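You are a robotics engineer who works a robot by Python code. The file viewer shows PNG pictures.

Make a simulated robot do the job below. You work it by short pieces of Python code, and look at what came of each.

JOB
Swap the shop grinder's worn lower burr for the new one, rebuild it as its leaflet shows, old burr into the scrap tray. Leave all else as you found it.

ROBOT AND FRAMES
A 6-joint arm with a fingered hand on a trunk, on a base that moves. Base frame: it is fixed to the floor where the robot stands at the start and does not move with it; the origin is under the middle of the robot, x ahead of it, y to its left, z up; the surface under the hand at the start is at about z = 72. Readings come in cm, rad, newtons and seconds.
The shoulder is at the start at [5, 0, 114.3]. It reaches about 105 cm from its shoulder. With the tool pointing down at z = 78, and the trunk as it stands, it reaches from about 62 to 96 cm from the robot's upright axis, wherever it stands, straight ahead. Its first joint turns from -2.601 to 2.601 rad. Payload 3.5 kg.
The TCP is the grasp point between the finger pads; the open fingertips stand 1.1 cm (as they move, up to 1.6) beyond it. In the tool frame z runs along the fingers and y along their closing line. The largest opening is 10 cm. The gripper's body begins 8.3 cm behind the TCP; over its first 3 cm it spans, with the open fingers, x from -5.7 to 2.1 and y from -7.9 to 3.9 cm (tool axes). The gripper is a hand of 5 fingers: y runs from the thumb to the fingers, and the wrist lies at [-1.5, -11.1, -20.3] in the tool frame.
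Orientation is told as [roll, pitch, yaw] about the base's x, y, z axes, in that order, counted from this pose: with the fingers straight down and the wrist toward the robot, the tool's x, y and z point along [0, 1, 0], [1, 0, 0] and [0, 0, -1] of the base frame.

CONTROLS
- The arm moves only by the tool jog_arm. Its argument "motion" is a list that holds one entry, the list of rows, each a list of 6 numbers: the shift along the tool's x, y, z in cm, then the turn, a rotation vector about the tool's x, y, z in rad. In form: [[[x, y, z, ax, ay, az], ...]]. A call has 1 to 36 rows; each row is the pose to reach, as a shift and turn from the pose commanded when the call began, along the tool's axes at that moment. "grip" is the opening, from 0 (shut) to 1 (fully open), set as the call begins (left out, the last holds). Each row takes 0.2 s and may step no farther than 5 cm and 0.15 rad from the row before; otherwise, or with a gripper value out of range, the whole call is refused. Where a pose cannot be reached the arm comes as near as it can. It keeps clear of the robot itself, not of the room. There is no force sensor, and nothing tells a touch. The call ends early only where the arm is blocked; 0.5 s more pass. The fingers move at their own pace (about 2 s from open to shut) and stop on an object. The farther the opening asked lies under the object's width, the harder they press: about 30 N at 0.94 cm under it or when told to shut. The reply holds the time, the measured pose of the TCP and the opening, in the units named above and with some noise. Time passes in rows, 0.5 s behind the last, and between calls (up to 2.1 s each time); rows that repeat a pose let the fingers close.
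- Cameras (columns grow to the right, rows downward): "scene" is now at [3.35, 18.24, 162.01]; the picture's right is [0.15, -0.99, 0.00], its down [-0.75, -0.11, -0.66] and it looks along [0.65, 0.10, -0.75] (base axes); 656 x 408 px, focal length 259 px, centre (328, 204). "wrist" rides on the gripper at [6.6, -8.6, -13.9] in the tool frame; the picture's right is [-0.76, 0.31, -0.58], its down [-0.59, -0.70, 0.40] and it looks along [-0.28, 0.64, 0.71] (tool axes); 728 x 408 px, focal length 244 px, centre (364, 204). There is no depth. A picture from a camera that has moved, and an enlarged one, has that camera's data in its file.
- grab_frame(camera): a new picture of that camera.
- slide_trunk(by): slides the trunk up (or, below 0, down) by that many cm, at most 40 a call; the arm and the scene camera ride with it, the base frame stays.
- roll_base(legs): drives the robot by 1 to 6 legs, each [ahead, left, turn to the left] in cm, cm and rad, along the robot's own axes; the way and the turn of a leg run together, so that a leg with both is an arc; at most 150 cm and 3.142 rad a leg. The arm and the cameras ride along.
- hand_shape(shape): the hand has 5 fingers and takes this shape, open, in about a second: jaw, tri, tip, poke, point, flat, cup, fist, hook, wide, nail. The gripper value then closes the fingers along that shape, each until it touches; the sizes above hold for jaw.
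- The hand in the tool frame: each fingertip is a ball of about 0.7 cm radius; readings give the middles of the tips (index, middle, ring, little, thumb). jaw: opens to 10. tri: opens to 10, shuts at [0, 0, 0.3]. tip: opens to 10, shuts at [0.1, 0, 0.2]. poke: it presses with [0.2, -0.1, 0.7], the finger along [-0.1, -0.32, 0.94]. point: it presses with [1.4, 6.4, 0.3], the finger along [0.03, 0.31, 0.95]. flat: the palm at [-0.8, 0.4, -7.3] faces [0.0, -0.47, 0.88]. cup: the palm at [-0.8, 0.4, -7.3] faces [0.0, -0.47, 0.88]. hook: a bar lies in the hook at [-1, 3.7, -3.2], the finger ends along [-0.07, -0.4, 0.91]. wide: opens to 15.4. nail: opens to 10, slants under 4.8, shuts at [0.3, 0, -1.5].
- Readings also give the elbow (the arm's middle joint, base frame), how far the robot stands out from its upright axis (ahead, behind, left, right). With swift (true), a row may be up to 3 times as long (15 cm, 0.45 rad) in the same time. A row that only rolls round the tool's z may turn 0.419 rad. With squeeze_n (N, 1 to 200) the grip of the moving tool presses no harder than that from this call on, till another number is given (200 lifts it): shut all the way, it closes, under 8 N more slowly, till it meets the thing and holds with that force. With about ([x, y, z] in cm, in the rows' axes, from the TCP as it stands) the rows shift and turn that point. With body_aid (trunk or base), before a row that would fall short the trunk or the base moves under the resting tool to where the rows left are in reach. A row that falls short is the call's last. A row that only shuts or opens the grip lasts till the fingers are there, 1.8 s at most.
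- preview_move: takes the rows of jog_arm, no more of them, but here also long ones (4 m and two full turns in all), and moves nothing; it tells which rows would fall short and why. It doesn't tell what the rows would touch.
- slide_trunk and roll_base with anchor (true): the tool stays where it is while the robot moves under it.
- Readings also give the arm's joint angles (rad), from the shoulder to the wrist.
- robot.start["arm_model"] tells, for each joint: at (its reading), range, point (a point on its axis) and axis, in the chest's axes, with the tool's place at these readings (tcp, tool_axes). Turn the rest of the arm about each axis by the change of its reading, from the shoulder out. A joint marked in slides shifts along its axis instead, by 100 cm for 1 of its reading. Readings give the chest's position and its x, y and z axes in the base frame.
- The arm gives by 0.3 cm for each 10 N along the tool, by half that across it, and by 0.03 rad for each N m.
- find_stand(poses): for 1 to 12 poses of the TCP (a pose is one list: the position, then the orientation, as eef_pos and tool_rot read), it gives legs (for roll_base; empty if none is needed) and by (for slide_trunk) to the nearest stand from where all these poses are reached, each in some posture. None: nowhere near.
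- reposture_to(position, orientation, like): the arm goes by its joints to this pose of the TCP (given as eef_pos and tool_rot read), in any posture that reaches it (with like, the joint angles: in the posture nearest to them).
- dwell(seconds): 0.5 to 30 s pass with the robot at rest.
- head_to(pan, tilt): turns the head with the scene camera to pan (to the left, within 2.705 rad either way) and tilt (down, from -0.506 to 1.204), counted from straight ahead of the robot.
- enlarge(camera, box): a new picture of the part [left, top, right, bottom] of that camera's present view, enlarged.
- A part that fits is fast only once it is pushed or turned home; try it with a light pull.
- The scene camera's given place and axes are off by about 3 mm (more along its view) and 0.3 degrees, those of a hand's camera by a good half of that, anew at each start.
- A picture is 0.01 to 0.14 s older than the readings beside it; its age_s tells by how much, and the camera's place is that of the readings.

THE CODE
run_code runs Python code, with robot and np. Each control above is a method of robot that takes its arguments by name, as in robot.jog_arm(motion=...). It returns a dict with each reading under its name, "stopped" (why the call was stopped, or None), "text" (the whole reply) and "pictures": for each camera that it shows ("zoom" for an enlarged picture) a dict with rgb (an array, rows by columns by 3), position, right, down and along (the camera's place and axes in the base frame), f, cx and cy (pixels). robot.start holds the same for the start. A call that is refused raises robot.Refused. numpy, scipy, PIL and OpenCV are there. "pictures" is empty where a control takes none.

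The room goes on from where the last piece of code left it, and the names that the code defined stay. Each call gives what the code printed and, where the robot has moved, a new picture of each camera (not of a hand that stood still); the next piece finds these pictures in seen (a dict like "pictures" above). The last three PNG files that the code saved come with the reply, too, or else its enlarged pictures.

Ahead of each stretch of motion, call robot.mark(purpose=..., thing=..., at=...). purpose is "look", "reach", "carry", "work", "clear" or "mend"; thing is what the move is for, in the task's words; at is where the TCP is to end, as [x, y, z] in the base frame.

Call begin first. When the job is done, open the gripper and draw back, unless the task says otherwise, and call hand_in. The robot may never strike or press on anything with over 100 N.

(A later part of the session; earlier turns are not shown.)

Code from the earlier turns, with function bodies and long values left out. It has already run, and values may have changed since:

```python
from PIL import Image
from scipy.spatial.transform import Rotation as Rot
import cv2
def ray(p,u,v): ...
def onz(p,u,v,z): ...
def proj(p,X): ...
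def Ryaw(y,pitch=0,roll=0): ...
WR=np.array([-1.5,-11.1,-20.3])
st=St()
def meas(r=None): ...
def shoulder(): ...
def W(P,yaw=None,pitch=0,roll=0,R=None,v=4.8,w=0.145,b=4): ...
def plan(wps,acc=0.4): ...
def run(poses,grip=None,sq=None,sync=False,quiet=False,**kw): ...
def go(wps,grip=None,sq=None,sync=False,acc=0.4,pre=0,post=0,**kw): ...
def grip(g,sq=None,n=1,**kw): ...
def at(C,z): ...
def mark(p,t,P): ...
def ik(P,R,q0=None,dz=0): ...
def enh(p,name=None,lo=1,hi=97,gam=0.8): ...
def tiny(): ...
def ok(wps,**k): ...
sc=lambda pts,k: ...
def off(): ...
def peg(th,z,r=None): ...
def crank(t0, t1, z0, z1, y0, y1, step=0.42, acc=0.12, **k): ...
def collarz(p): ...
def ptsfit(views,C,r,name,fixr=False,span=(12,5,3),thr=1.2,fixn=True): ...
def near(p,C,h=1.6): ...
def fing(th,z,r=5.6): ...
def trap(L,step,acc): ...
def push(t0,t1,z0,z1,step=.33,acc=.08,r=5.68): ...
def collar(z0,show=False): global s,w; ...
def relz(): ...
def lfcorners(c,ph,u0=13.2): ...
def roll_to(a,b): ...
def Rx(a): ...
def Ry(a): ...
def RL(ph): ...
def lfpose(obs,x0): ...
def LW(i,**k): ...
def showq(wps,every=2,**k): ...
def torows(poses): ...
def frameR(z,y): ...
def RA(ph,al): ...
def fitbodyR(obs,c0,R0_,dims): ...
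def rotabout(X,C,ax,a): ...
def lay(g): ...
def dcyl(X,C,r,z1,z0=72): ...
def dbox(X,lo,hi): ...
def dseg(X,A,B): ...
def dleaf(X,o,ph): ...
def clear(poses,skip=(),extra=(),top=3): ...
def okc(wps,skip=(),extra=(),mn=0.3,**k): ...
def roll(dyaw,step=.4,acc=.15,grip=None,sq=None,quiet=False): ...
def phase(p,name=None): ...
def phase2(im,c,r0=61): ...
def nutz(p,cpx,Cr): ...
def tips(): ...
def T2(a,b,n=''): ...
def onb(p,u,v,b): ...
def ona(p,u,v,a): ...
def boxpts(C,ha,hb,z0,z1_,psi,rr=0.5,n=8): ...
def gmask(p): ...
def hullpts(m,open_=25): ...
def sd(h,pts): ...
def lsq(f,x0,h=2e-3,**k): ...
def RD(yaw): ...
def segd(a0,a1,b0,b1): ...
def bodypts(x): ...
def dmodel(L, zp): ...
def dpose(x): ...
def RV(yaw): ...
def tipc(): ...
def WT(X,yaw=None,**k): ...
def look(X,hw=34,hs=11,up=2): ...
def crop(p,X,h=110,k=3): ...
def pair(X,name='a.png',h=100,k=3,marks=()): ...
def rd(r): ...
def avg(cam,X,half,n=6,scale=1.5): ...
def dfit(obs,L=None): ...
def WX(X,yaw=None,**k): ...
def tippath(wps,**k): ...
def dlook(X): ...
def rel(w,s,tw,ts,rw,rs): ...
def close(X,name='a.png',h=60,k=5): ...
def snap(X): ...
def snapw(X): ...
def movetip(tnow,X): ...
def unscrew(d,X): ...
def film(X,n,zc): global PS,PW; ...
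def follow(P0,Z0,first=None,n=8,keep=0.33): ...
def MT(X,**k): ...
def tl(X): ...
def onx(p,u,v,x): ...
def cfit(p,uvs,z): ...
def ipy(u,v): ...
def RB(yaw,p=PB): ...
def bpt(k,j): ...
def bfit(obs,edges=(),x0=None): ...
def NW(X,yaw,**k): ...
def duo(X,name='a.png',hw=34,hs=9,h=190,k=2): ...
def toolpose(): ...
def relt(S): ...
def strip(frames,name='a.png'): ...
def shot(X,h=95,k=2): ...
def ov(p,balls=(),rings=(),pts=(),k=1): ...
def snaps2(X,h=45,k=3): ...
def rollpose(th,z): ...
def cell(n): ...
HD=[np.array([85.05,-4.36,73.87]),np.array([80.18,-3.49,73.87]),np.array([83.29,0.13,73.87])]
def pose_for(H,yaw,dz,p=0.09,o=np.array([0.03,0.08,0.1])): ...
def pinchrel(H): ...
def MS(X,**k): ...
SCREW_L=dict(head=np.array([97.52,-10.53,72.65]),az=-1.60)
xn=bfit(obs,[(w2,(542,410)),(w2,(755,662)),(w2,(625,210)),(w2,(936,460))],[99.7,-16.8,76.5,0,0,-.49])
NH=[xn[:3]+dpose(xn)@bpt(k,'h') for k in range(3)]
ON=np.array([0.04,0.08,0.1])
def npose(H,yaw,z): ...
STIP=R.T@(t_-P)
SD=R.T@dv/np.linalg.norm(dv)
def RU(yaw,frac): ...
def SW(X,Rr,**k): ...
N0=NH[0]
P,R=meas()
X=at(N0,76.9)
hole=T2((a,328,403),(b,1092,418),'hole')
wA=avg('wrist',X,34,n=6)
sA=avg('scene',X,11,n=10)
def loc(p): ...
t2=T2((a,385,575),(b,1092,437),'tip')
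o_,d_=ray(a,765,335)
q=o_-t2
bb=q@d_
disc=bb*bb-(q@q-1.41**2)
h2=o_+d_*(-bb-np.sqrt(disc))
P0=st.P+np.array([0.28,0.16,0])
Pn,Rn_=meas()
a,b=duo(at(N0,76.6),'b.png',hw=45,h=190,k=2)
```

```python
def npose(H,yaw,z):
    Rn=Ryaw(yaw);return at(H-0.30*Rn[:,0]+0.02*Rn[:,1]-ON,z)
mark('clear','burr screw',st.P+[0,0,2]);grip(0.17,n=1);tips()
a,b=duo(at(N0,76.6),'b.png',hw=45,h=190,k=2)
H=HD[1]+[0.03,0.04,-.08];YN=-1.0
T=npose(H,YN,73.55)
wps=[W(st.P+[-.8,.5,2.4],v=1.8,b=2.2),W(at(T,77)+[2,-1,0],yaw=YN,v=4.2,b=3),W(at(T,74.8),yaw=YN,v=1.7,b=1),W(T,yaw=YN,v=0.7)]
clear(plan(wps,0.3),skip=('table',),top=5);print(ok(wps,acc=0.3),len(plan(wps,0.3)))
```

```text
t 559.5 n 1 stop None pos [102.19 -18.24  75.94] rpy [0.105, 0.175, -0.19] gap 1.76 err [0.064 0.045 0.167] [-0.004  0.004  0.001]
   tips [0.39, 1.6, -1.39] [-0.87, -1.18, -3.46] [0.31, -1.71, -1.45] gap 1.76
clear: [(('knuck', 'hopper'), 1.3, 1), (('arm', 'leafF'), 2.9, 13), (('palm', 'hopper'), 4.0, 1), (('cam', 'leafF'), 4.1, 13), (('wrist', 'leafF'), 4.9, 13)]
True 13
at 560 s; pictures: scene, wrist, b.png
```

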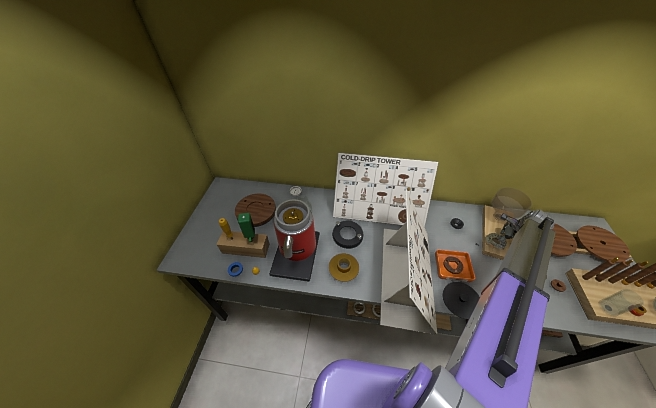

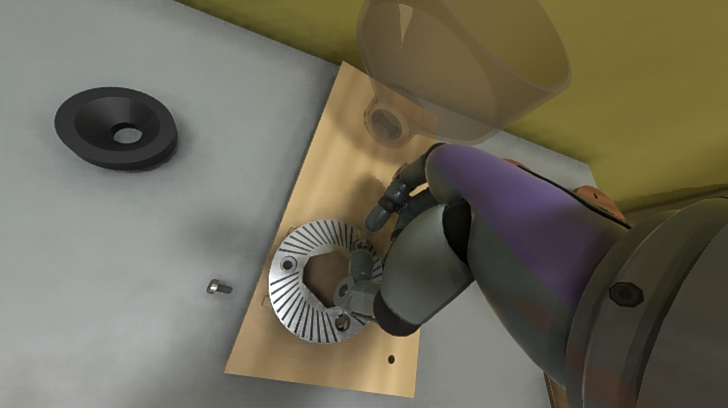

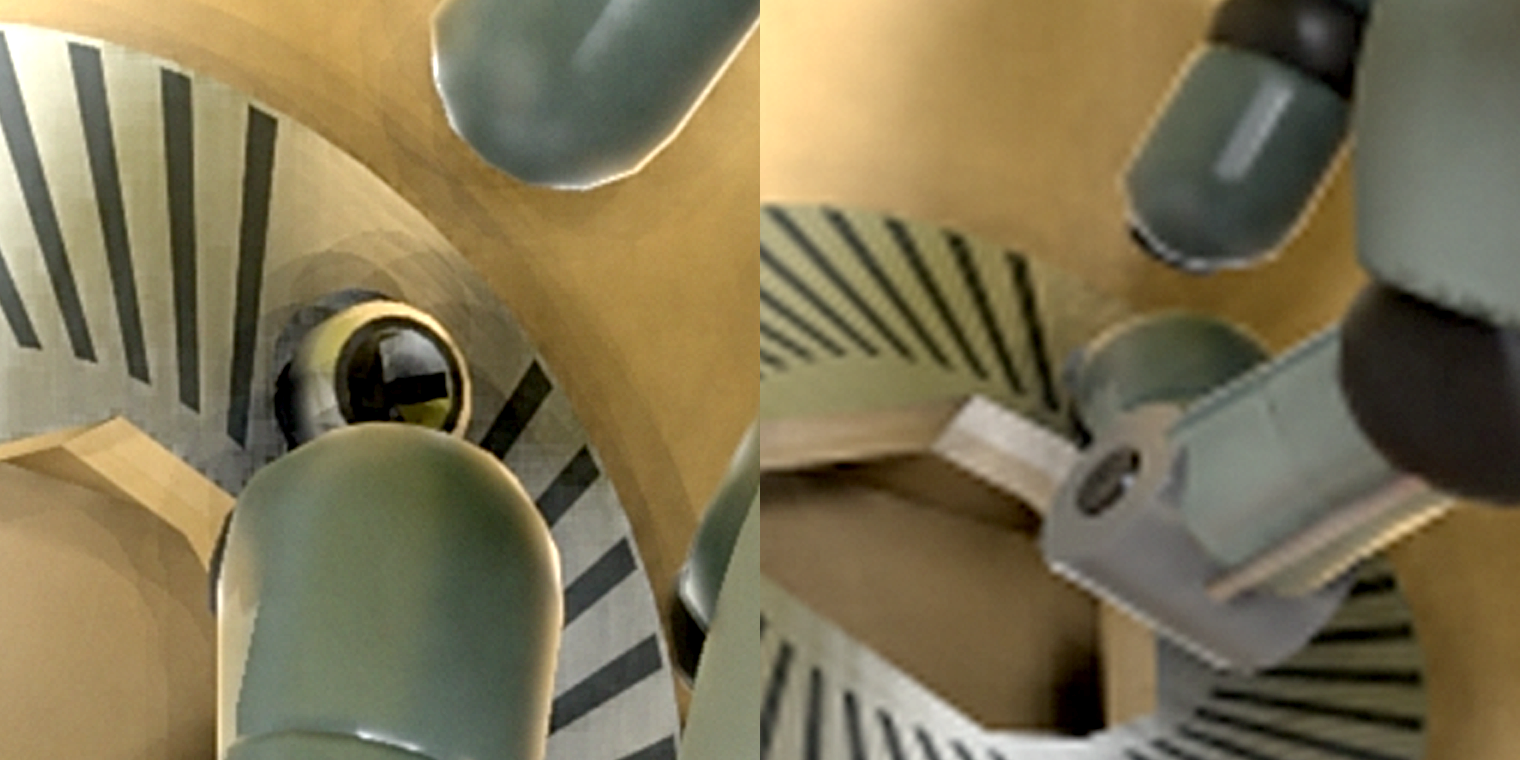

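```python
wps[0]=W(st.P+[-.2,.1,2.5],v=1.8,b=1.8)
assert ok(wps,acc=0.3)
mark('reach','burr screw',npose(H,YN,72.3))
go(wps,grip=0.19,acc=0.3);tips();pinchrel(H)
a,b=duo(H+[0,0,.6],'b.png',hw=45,h=190,k=2)
s2=avg('scene',at(xn,76.4),11,n=5,scale=1.5);enh(s2,'s.png',hi=99.5)
```

```text
t 562.7 n 13 stop None pos [80.03 -3.57 73.72] rpy [-0.001, -0.003, -0.999] gap 1.91 err [0.102 0.139 0.17 ] [-0.003 -0.001  0.001]
   tips [0.32, 1.62, -1.37] [-0.9, -1.23, -3.27] [0.31, -1.71, -1.45] gap 1.91
   index [ 0.11  1.62 -1.3 ] thumb [ 0.1  -1.71 -1.37]
at 563 s; pictures: scene, wrist, b.png, s.png
```

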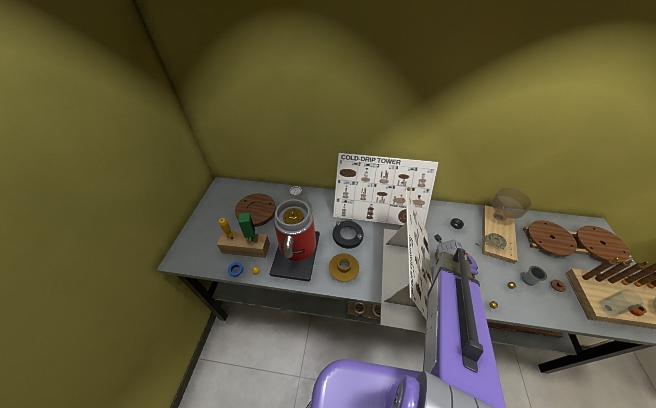

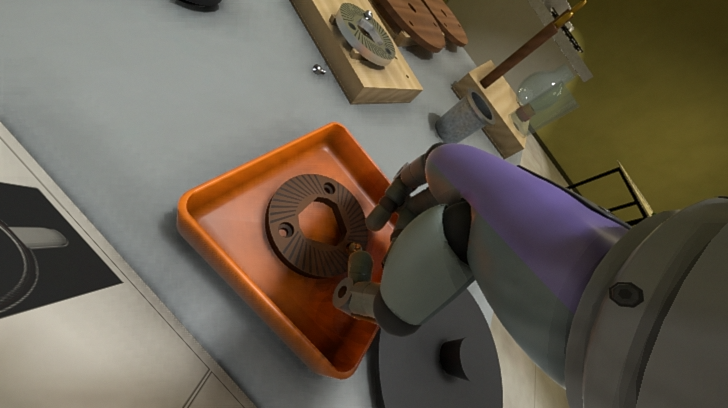

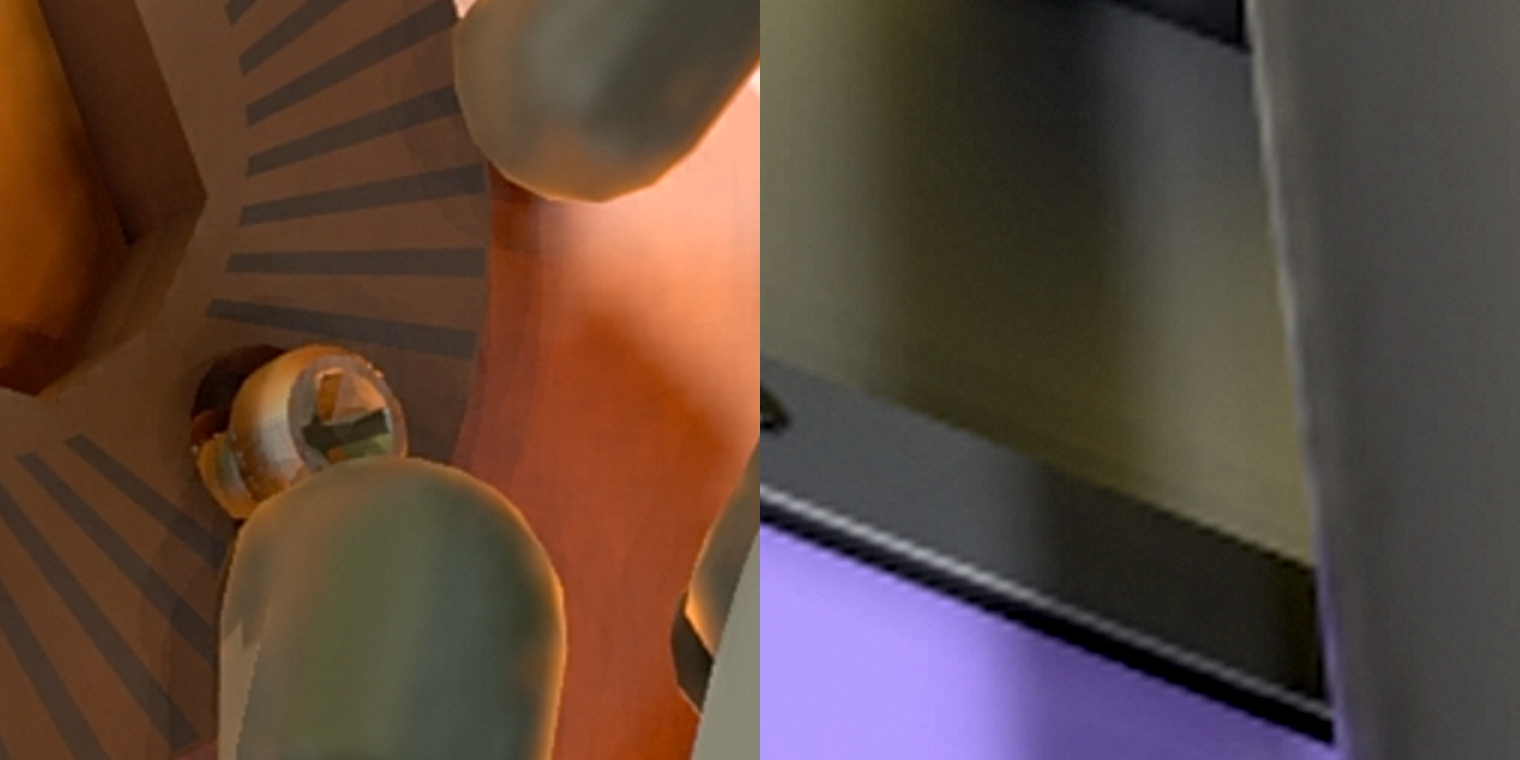

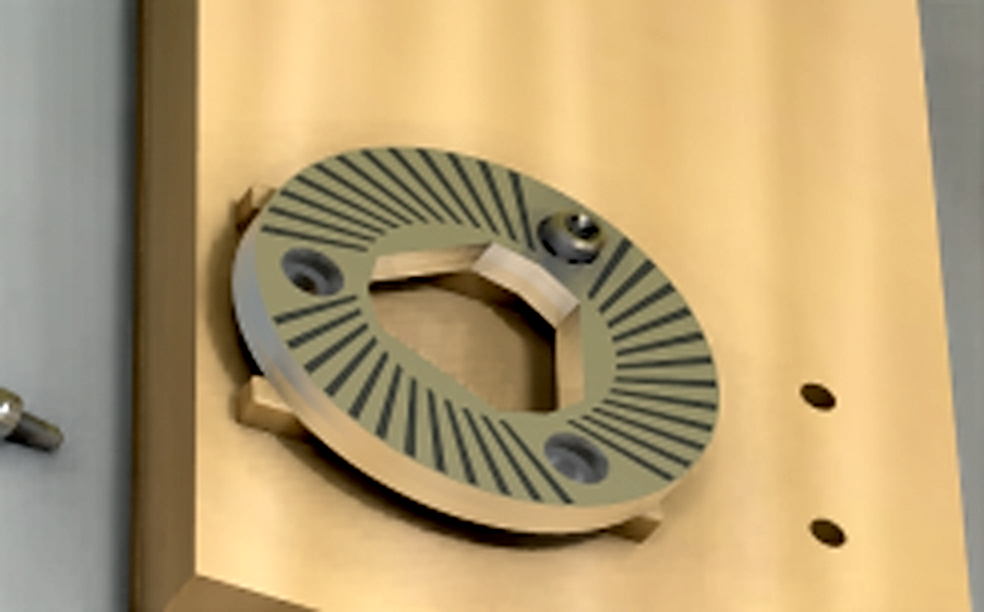

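```python
P,R=meas();h_=onz(a,345,414,73.79);print(h_,H,R.T@(h_-P))
want=np.array([0.30,-0.08]);e=(R.T@(h_-P))[:2]-want;print('err tool',e)
assert np.linalg.norm(e)<0.3
T=at(st.P+R[:,0]*e[0]+R[:,1]*e[1],72.3)
run([(at(T,z),st.R) for z in (73.15,72.7,72.42,72.3)]);pinchrel(h_);tips()
grip(0,5,n=1);pinchrel(h_);tips()
wA=avg('wrist',h_,45,n=3);enh(wA,'b.png',hi=99.5)
```

```text
[80.133 -3.623 73.79 ] [80.21 -3.45 73.79] [ 0.058  0.1   -0.07 ]
err tool [-0.242  0.18 ]
Traceback (most recent call last):
  File "code294", line 3, in <module>
    assert np.linalg.norm(e)<0.3
           ^^^^^^^^^^^^^^^^^^^^^
AssertionError
at 563 s; pictures: none, as the robot has not moved
```

```python
e=np.array([-0.27,0.14])
T=at(st.P+R[:,0]*e[0]+R[:,1]*e[1],72.3)
run([(at(T,z),st.R) for z in (73.15,72.7,72.42,72.3)]);pinchrel(h_);tips()
grip(0,5,n=1);pinchrel(h_);tips()
wA=avg('wrist',h_,45,n=3);enh(wA,'b.png',hi=99.5)
```

```text
t 563.7 n 4 stop None pos [79.81 -3.9  72.66] rpy [-0.001, -0.004, -0.999] gap 1.91 err [0.033 0.073 0.36 ] [-0.004 -0.001  0.001]
   index [-0.08  1.69 -0.33] thumb [-0.11 -1.66 -0.31]
   tips [0.34, 1.64, -1.45] [-0.9, -1.23, -3.27] [0.31, -1.71, -1.45] gap 1.91
t 565.1 n 1 stop None pos [79.92 -4.03 72.5 ] rpy [-0.001, -0.003, -0.999] gap 0.21 err [ 0.143 -0.057  0.2  ] [-0.003 -0.001  0.001]
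   index [-0.08  0.89 -0.39] thumb [-0.17 -0.77 -0.32]
   tips [0.32, 0.67, -1.68] [-0.93, -1.22, -3.49] [0.23, -0.99, -1.61] gap 0.21
at 565 s; pictures: scene, wrist, b.png
```

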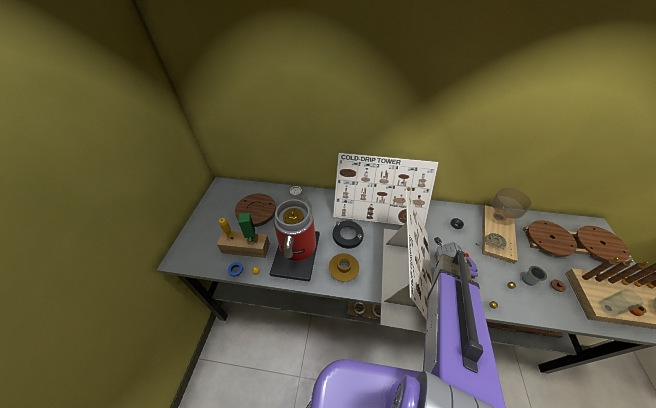

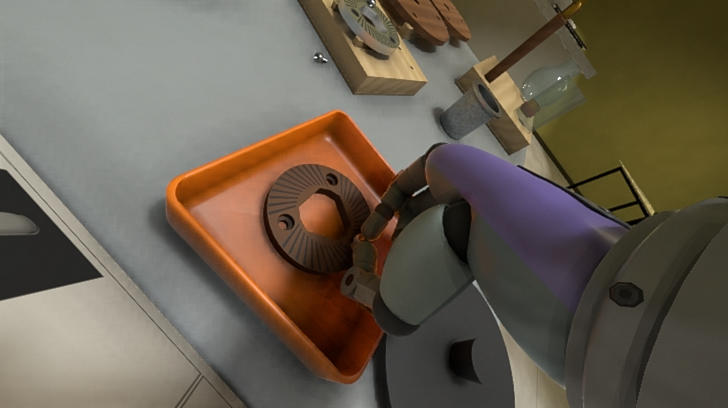

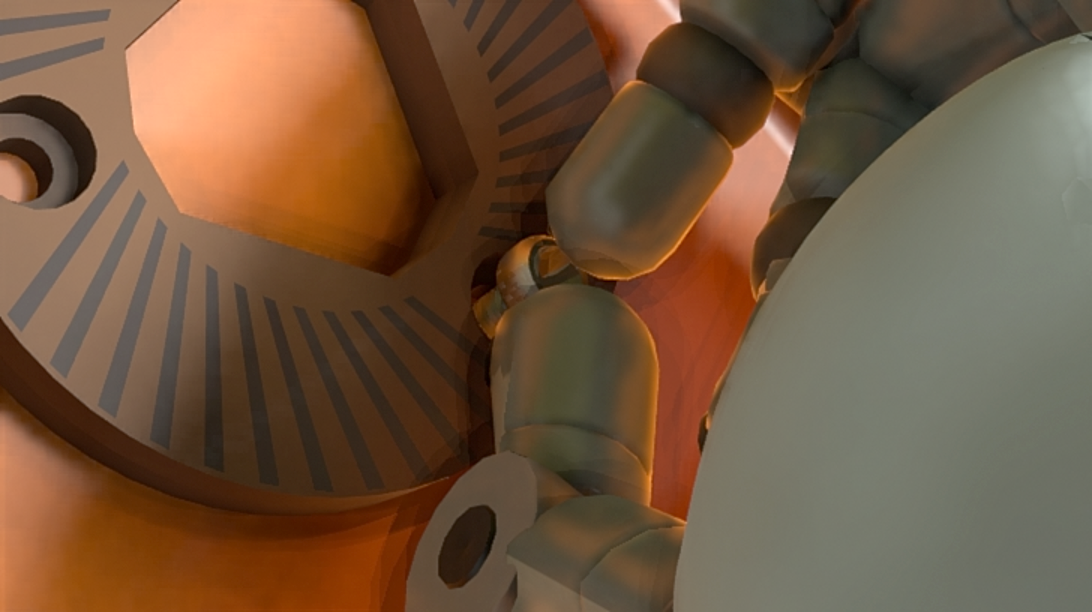

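```python
P0=st.P.copy();mark('carry','burr screw',P0+[0,0,2.6])
run([(P0+[0,0,z],st.R) for z in (.5,1.1,1.85,2.6)]);tips()
P,R=meas();M=P+R@np.array([.3,-.15,-.8]);wA=avg('wrist',M,34,n=4);a=crop(wA,M,150,3);enh(a,'b.png',hi=99.5)
for d in ([.35,-.1,-1.3],[.35,-.1,.1]): print(proj(a,P+R@d))
```

```text
t 566.4 n 4 stop None pos [79.91 -3.97 75.02] rpy [-0.001, -0.003, -0.999] gap 0.0 err [0.133 0.003 0.12 ] [-0.003 -0.001  0.001]
   tips [0.45, 0.66, -1.64] [-0.81, -1.45, -4.61] [0.31, -0.77, -1.6] gap 0.0
[555.492 366.56 ]
[248.491 521.868]
at 566 s; pictures: scene, wrist, b.png
```

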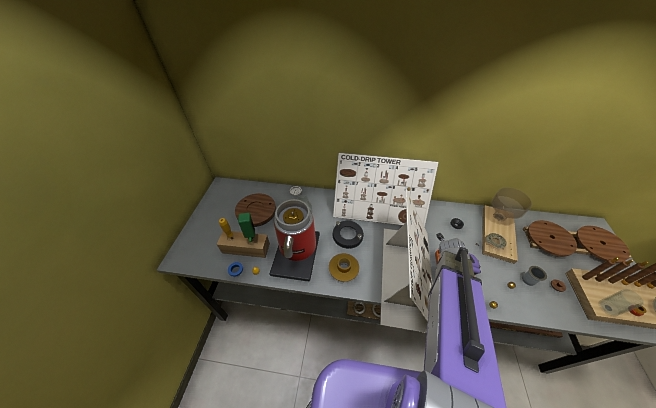

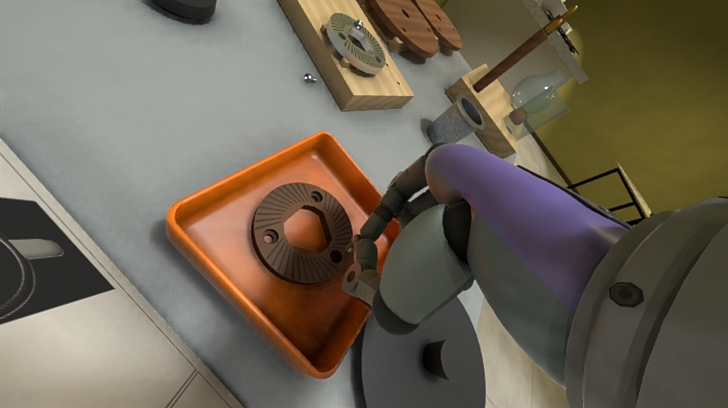

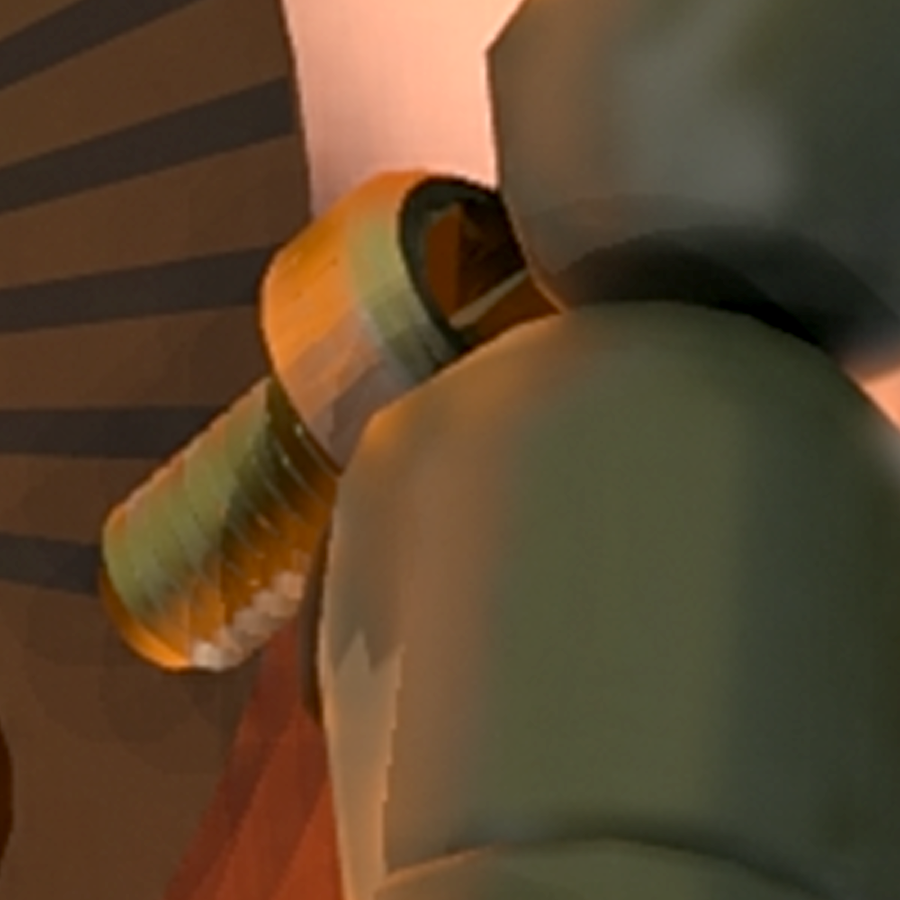

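```python
def scr_pts(h,d):
    e1=np.cross(d,[0,0,1.] if abs(d[2])<.9 else [1.,0,0]);e1/=np.linalg.norm(e1);e2=np.cross(d,e1);t=np.linspace(0,2*np.pi,48)[:,None]
    return [h+d*s+r*(np.cos(t)*e1+np.sin(t)*e2) for s,r in ((0,.33),(.12,.475),(.4,.475),(.42,.25),(1.4,.24))]
def scr_draw(p,h,d,im=None,col=(0,255,0),dx=0):
    im=enh(p,hi=99.5)['rgb'].copy() if im is None else im
    for C_ in scr_pts(h,d):
        for u,v in proj(p,C_): cv2.circle(im,(int(u),int(v)),1,col,-1)
    return im
ims=[]
for dep in (15.6,16.2):
    o_,d_=ray(a,492,275);hh=o_+d_*dep/(d_@a['along']);o_,d2=ray(a,172,590);q=o_-hh;bb=q@d2;tt=o_+d2*(-bb+np.sqrt(bb*bb-(q@q-1.4**2)))
    print(dep,'head',R.T@(hh-P),'tip',R.T@(tt-P),'dir',R.T@(tt-hh)/1.4);ims.append(scr_draw(a,hh,(tt-hh)/1.4)[100:750,50:750])
Image.fromarray(np.hstack(ims)).save('b.png')
```

```text
15.6 head [ 0.793 -0.284 -1.727] tip [ 0.678 -0.685 -0.391] dir [-0.082 -0.286  0.955]
16.2 head [ 0.582  0.038 -1.259] tip [ 0.49  -0.418  0.061] dir [-0.065 -0.326  0.943]
at 566 s; pictures: b.png
```

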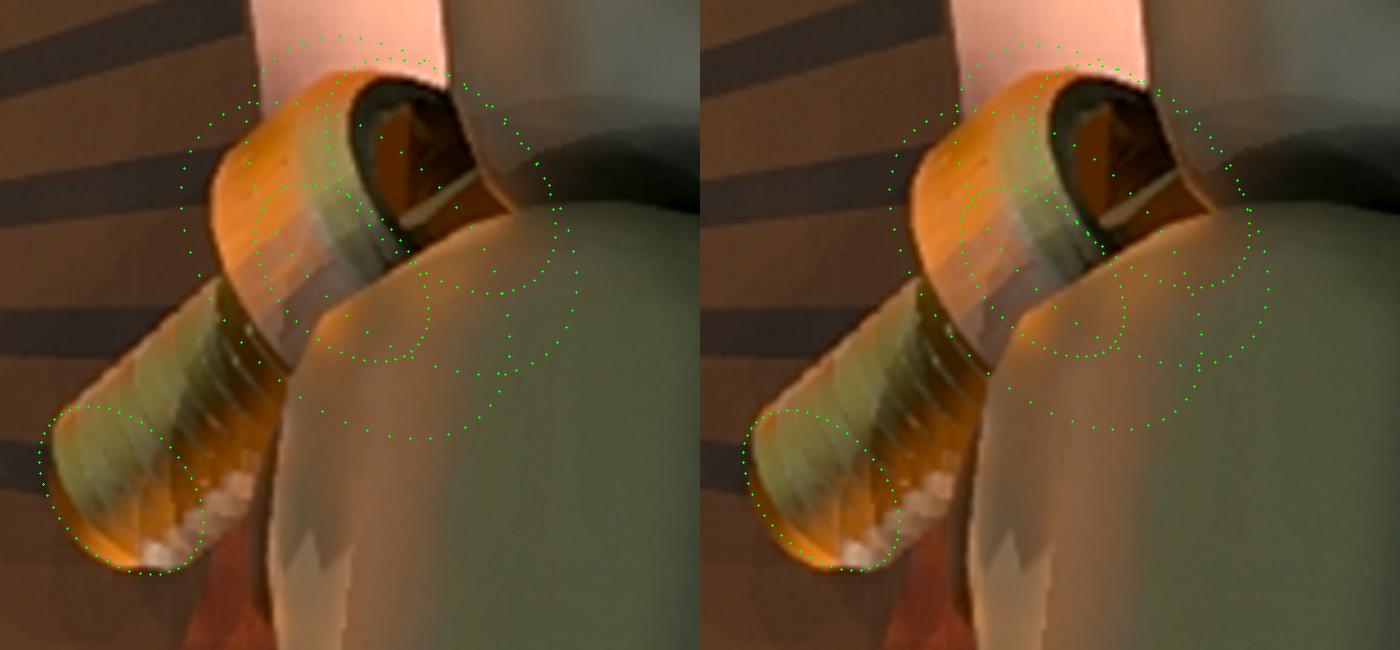

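```python
STIP=np.array([.43,-.33,.2]);SD=np.array([-.06,-.33,.942]);N1=NH[1]+[0,0.05,0.02]
Rr=RU(0.7,0.7);print(np.linalg.norm(SW(at(N1,75.7),Rr)['P']+Rr@WR-shoulder()),Rr@SD)
t_=P+R@STIP
wps=[SW(t_+[1.5,-1.3,3.0],RU(-0.9,0.05),v=2,b=3),SW(at(N1,78.6)+[-1.5,1.2,0],Rr,v=4,b=2.2),SW(at(N1,76.95),Rr,v=1.3)]
clear(plan(wps,0.3),skip=('table',));assert ok(wps,acc=0.3)
mark('carry','burr screw',wps[-1]['P']-[0,0,1.1]);go(wps,acc=0.3);tips()
a,b=duo(at(N1,77.0),'b.png',hw=45,h=190,k=2)
```

```text
79.70398171681778 [-0.065 -0.079 -0.995]
clear: [(('arm', 'leafF'), 3.9, 1), (('thMCP', 'cup'), 4.9, 17), (('cam', 'leafF'), 5.5, 1)]
t 570.4 n 17 stop None pos [ 97.87 -18.48  77.39] rpy [0.039, -0.228, 0.694] gap 0.0 err [ 0.002 -0.004  0.287] [-0.008  0.003 -0.002]
   tips [0.56, 0.51, -1.68] [-0.81, -1.45, -4.61] [0.31, -0.77, -1.6] gap 0.0
at 570 s; pictures: scene, wrist, b.png
```

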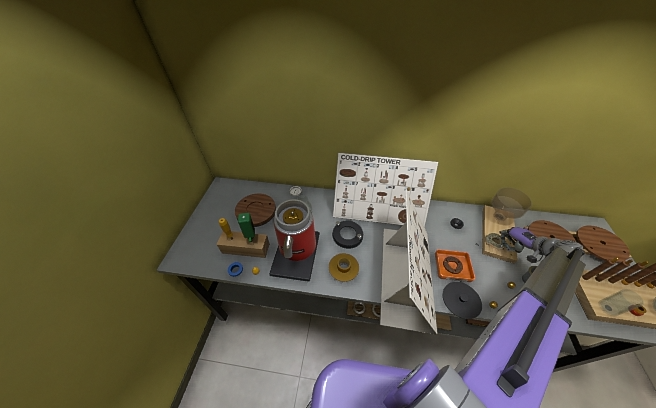

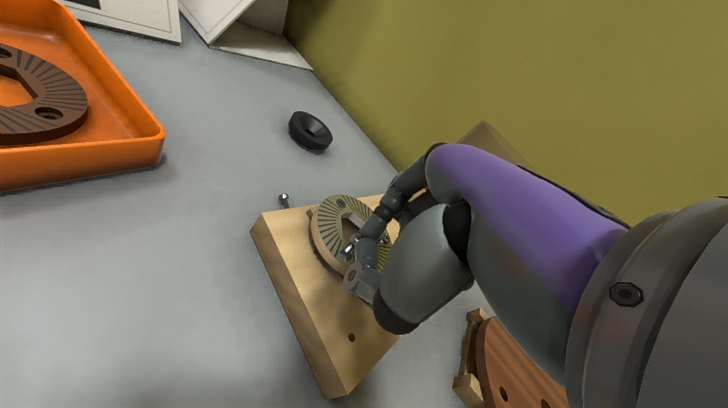

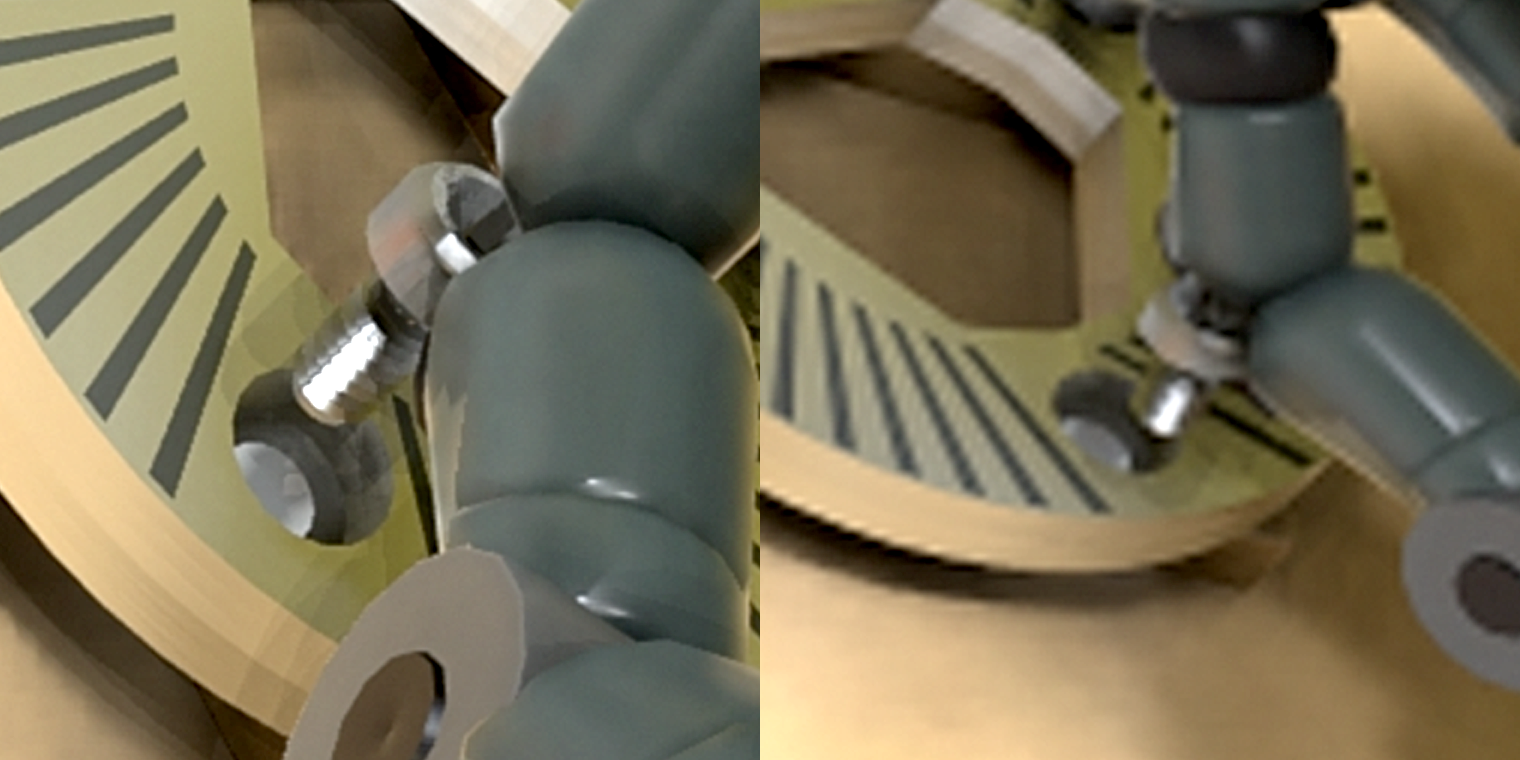

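```python
P,R=meas();t2,hole=rel(a,b,(335,392),(1158,415),(312,457),(1118,421));h2=T2((a,477,222),(b,1214,308),'head');dv=t2-h2;print(dv,np.linalg.norm(dv),R.T@(h2-P),R.T@(t2-P));tiny()
```

```text
tip [ 96.88 -18.27  77.22] ab [ 88.49 -43.47  77.22] [0.02 0.02]
ring [ 97.4  -18.34  76.37] ab [ 88.97 -43.67  76.37] [0.04 0.04]
tip-ring [-0.517  0.065  0.85 ]
    [array([-0.33,  0.11,  0.7 ]), array([-0.48,  0.07,  0.85]), array([-0.63,  0.03,  1.  ])]
    [array([-0.42,  0.01,  0.7 ]), array([-0.55,  0.07,  0.85]), array([-0.68,  0.14,  1.  ])]
head [ 96.98 -18.06  78.56] ab [ 88.64 -43.29  78.56] [0.06 0.06]
[-0.094 -0.211 -1.343] 1.3627545387404119 [ 0.94  -0.142 -1.197] [ 0.789 -0.648  0.06 ]
at 570 s; pictures: t.png
```

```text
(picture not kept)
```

```python
P0=st.P+np.array([0.57,-0.06,0]);mark('carry','burr screw',P0-[0,0,1.35])
run([(P0+[0,0,z],st.R) for z in (-.25,-.5,-.9,-1.2,-1.35)]);tips()
Pn,Rn_=meas();print('tip-hole',Pn+Rn_@(R.T@(t2-P))-hole)
a,b=duo(at(N1,76.6),'b.png',hw=45,h=190,k=2)
```

```text
t 571.6 n 5 stop None pos [ 98.58 -18.42  75.95] rpy [0.039, -0.229, 0.694] gap 0.0 err [0.142 0.116 0.197] [-0.008  0.002 -0.002]
   tips [0.56, 0.51, -1.68] [-0.81, -1.45, -4.61] [0.31, -0.77, -1.6] gap 0.0
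tip-hole [ 0.193  0.125 -0.59 ]
at 572 s; pictures: scene, wrist, b.png
```

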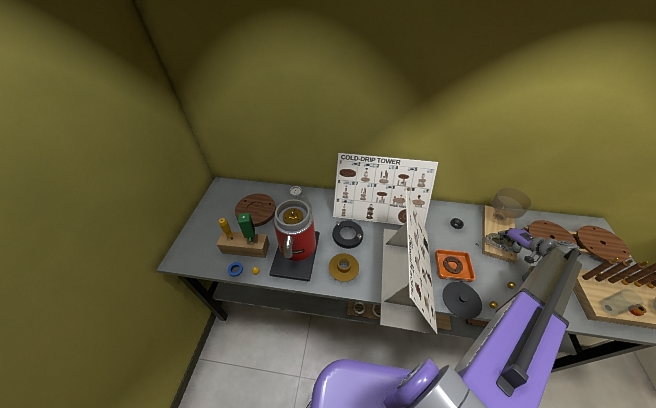

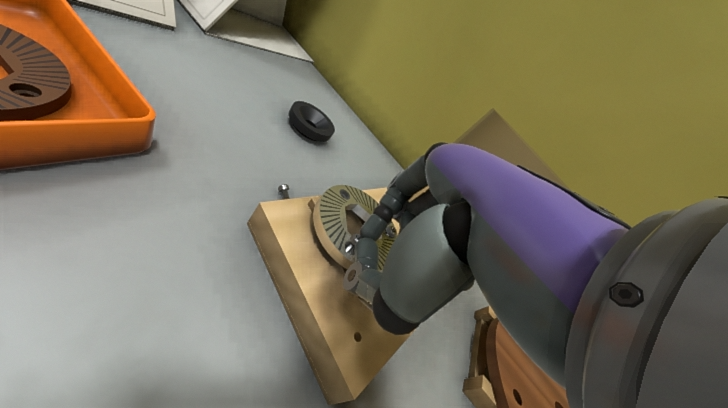

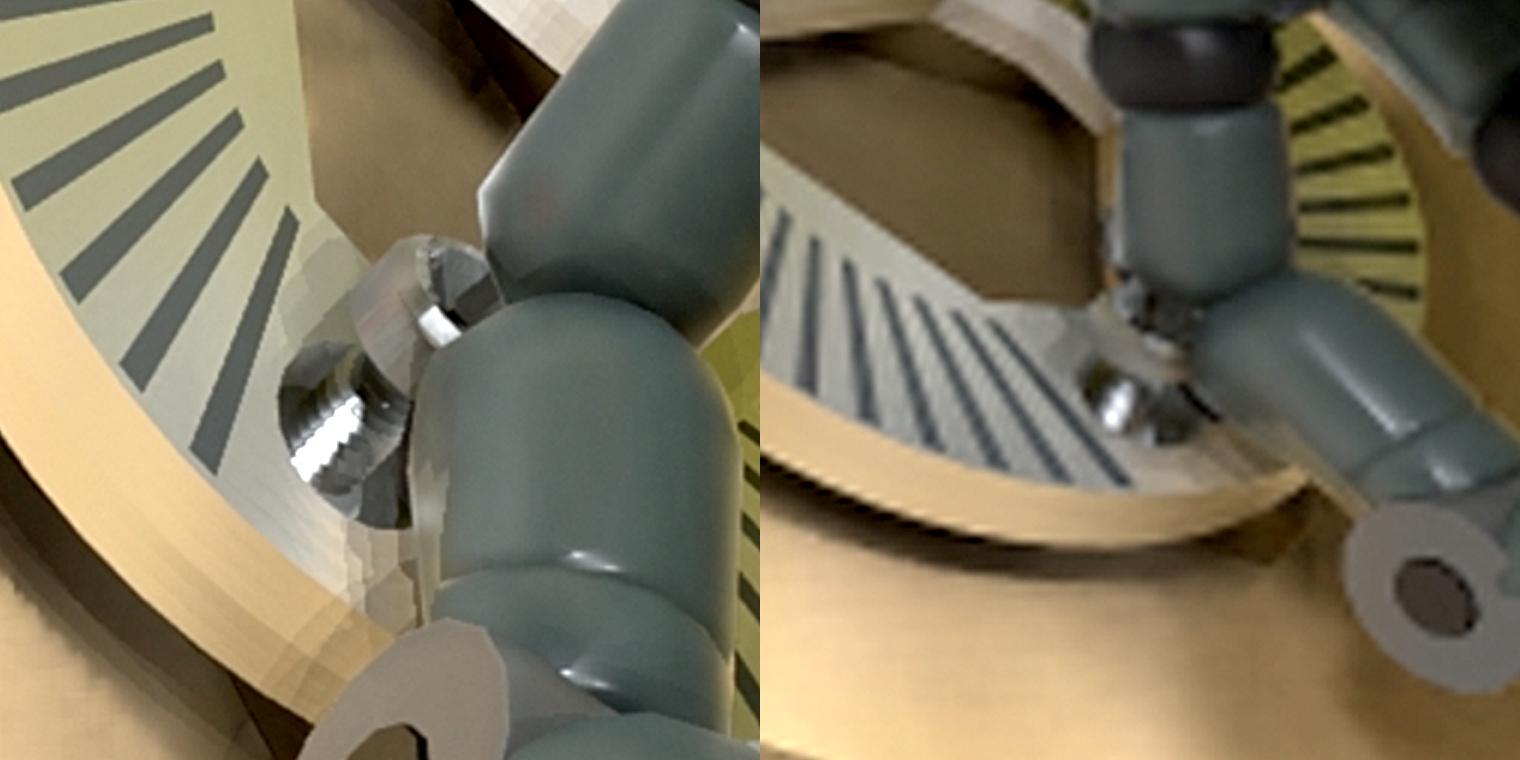

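```python
run([(st.P+np.array([-.26,-.24,-.05]),st.R)]);Pn,Rn_=meas();print('tip-hole',Pn+Rn_@(R.T@(t2-P))-hole)
mark('clear','burr screw',st.P+[0,0,2]);grip(0.15,n=1);tips()
a,b=duo(at(N1,76.6),'b.png',hw=45,h=190,k=2)
```

```text
t 572.2 n 1 stop None pos [ 98.27 -18.8   75.76] rpy [0.039, -0.229, 0.694] gap 0.0 err [ 0.092 -0.024  0.057] [-0.008  0.002 -0.002]
tip-hole [-0.117 -0.255 -0.78 ]
t 573.8 n 1 stop None pos [ 98.25 -18.81  75.76] rpy [0.039, -0.228, 0.694] gap 1.44 err [ 0.072 -0.034  0.057] [-0.008  0.003 -0.002]
   tips [0.41, 1.41, -1.41] [-0.97, -1.31, -3.39] [0.3, -1.51, -1.52] gap 1.44
at 574 s; pictures: scene, wrist, b.png
```

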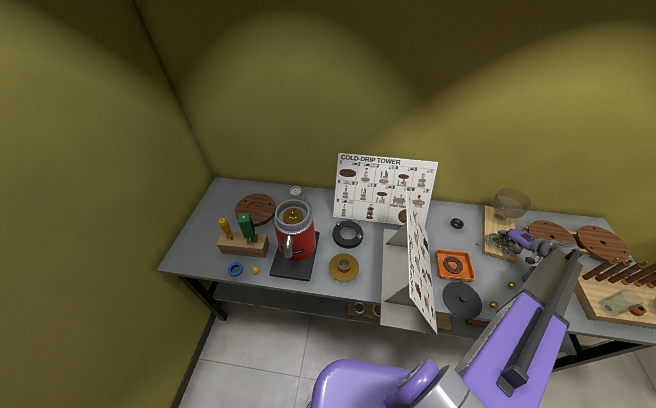

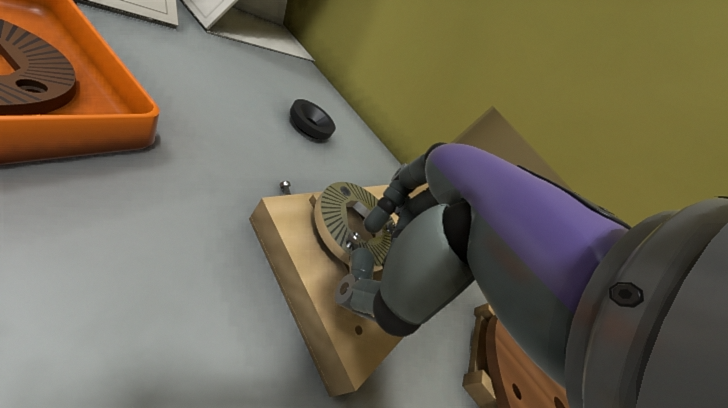

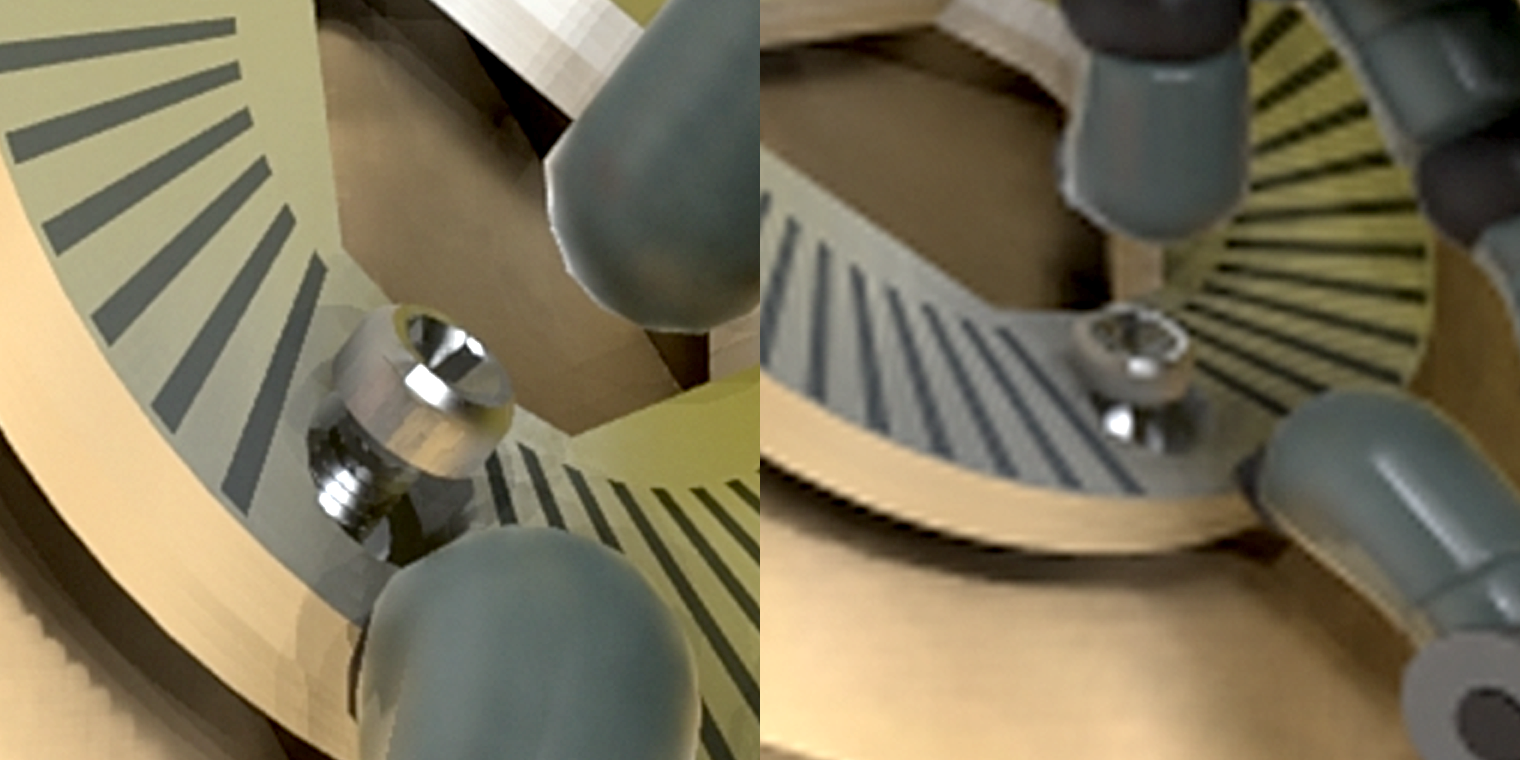

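```python
HL=SCREW_L['head'].copy();TL_=np.radians(42)
def RLean(yaw,th): return Ryaw(yaw)@Rot.from_rotvec([0,-th,0]).as_matrix()
Rr=RLean(-0.03,TL_);print(Rr)
HT=np.array([0.35,-0.08,-0.85]);T=HL-Rr@HT-ON
wps=[W(st.P+[0,0.1,2.6],v=1.8,b=2.0),W(T+[0,0.3,6.3],R=RLean(0.1,0.5),v=3,b=2.5),W(T+[0,0.2,2.4],R=Rr,v=1.8,b=1),W(T+[0,0,1.3],R=Rr,v=0.8)]
clear(plan(wps,0.35),skip=(('tips','table'),),top=5);print(ok(wps,acc=0.35),len(plan(wps,0.35)));print(ik(T,Rr),st.last['joint angles'])
print([ (np.round(j['range'],2)) for j in robot.start['arm_model']['joints']] if 'joints' in robot.start['arm_model'] else robot.start['arm_model'].keys())
```

```text
[[ 0.022  1.    -0.02 ]
 [ 0.743 -0.03  -0.669]
 [-0.669  0.    -0.743]]
clear: [(('thMCP', 'table'), 3.9, 13), (('thMCP', 'cup'), 4.8, 1), (('cam', 'table'), 4.9, 13), (('arm', 'leafF'), 5.1, 13), (('cam', 'leafF'), 5.4, 13)]
True 13
[ 0.347  1.108  0.     0.244  2.031  0.6   -2.647] [0.782, 1.218, 0.0, 0.319, 0.955, -1.103, -1.606]
dict_keys(['at', 'range', 'point', 'axis', 'slides', 'tcp', 'tool_axes'])
at 574 s; pictures: scene, wrist
```

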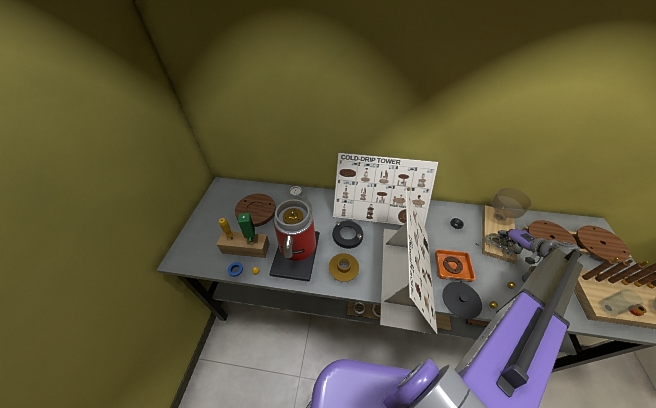

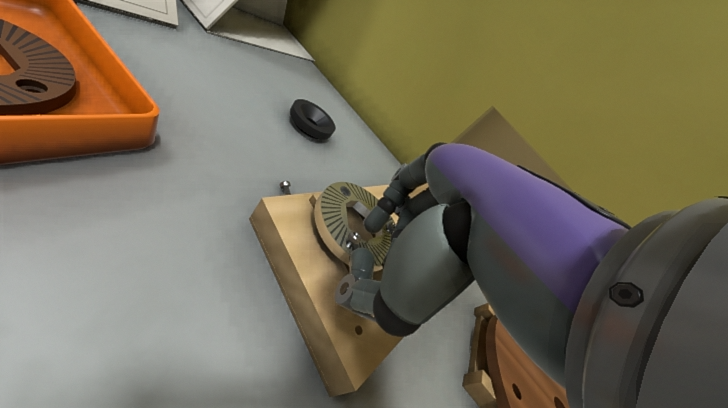

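```python
print(np.round(robot.start['arm_model']['range'],2))
def jpath(ps):
    q=None
    for P_,R_ in ps:
        q=ik(P_,R_,q);print(np.round(P_,1),np.round(q,2))
jpath(plan(wps,0.35)+[(T,Rr)])
print(robot.preview_move(motion=[torows(plan(wps,0.35)+[(T,Rr)])])['text'][:500])
```

```text
[[-2.57  2.57]
 [ 0.66  2.41]
 [ 0.    0.  ]
 [ 0.    0.33]
 [-2.86  2.86]
 [-2.01  2.01]
 [-3.    3.  ]]
[ 98.2 -18.7  76.5] [ 0.78  1.23  0.    0.32  0.96 -1.11 -1.6 ]
[ 98.2 -18.5  78.1] [ 0.78  1.24  0.    0.31  0.94 -1.09 -1.57]
[ 98.1 -17.8  78.3] [ 0.75  1.24  0.    0.29  0.92 -0.99 -1.54]
[ 98.  -16.7  78.3] [ 0.71  1.24  0.    0.26  0.85 -0.84 -1.47]
[ 97.9 -15.5  78.4] [ 0.66  1.23  0.    0.23  0.74 -0.68 -1.34]
[ 97.8 -14.3  78.4] [ 0.6   1.23  0.    0.22  0.52 -0.54 -1.12]
[ 97.7 -13.1  78.4] [ 0.53  1.22  0.    0.2   0.17 -0.45 -0.75]
[ 97.6 -11.8  78.4] [ 0.47  1.22  0.    0.2  -0.27 -0.45 -0.31]
[ 97.5 -11.2  77.5] [ 0.41  1.2   0.    0.21 -0.64 -0.5   0.06]
[ 97.5 -11.2  75.9] [ 0.37  1.16  0.    0.22 -0.91 -0.55  0.3 ]
[ 97.5 -11.2  74.8] [ 0.35  1.14  0.    0.23 -1.04 -0.6   0.42]
[ 97.5 -11.3  74. ] [ 0.35  1.13  0.    0.24 -1.08 -0.61  0.46]
[ 97.5 -11.4  73.5] [ 0.35  1.12  0.    0.24 -1.09 -0.61  0.47]
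[ 97.5 -11.4  72.2] [ 0.35  1.11  0.    0.24 -1.11 -0.6   0.49]
every row is in reach
fingertips at the last pose, as now bent (base frame): [[99.1, -10.3, 73.1], [96.3, -9.8, 75.4], [95.9, -10.4, 76.9], [96.0, -10.5, 78.2], [96.1, -10.2, 73.2]]
at 574 s; pictures: scene, wrist
```

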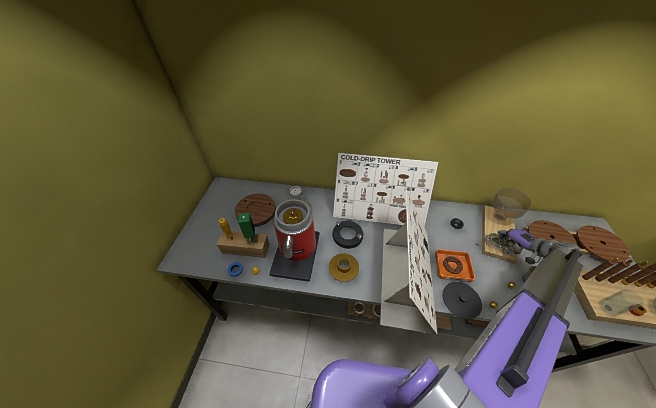

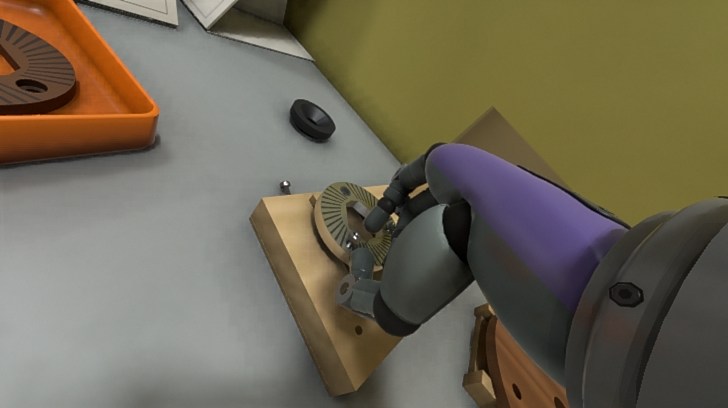

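```python
sL=crop(avg('scene',HL,11,n=10),HL-[0,.4,0],60,6)
mark('mend','burr screw',T)
go(wps,grip=0.2,sq=12,acc=0.35);tips()
P,R=meas();print('head in tool',R.T@(HL-P))
wA=avg('wrist',HL+[0,0,.7],34,n=4);a=crop(wA,HL+[0,0,.5],180,2)
Image.fromarray(np.hstack([enh(a,hi=99.5)['rgb'],enh(sL,hi=99.8)['rgb']])).save('b.png');b=dict(sL);b['cx']+=720
sB=avg('scene',HL+[0,0,.7],11,n=3);enh(sB,'s.png',hi=99.5)
```

```text
t 576.8 n 13 stop None pos [ 97.35 -11.44  73.57] rpy [-0.733, 0.003, -0.03] gap 2.03 err [-0.185  0.001  0.117] [ 0.     0.003 -0.   ]
   tips [0.29, 1.63, -1.4] [-0.86, -1.1, -3.17] [0.27, -1.84, -1.53] gap 2.03
head in tool [1.295 0.145 0.071]
at 577 s; pictures: scene, wrist, b.png, s.png
```

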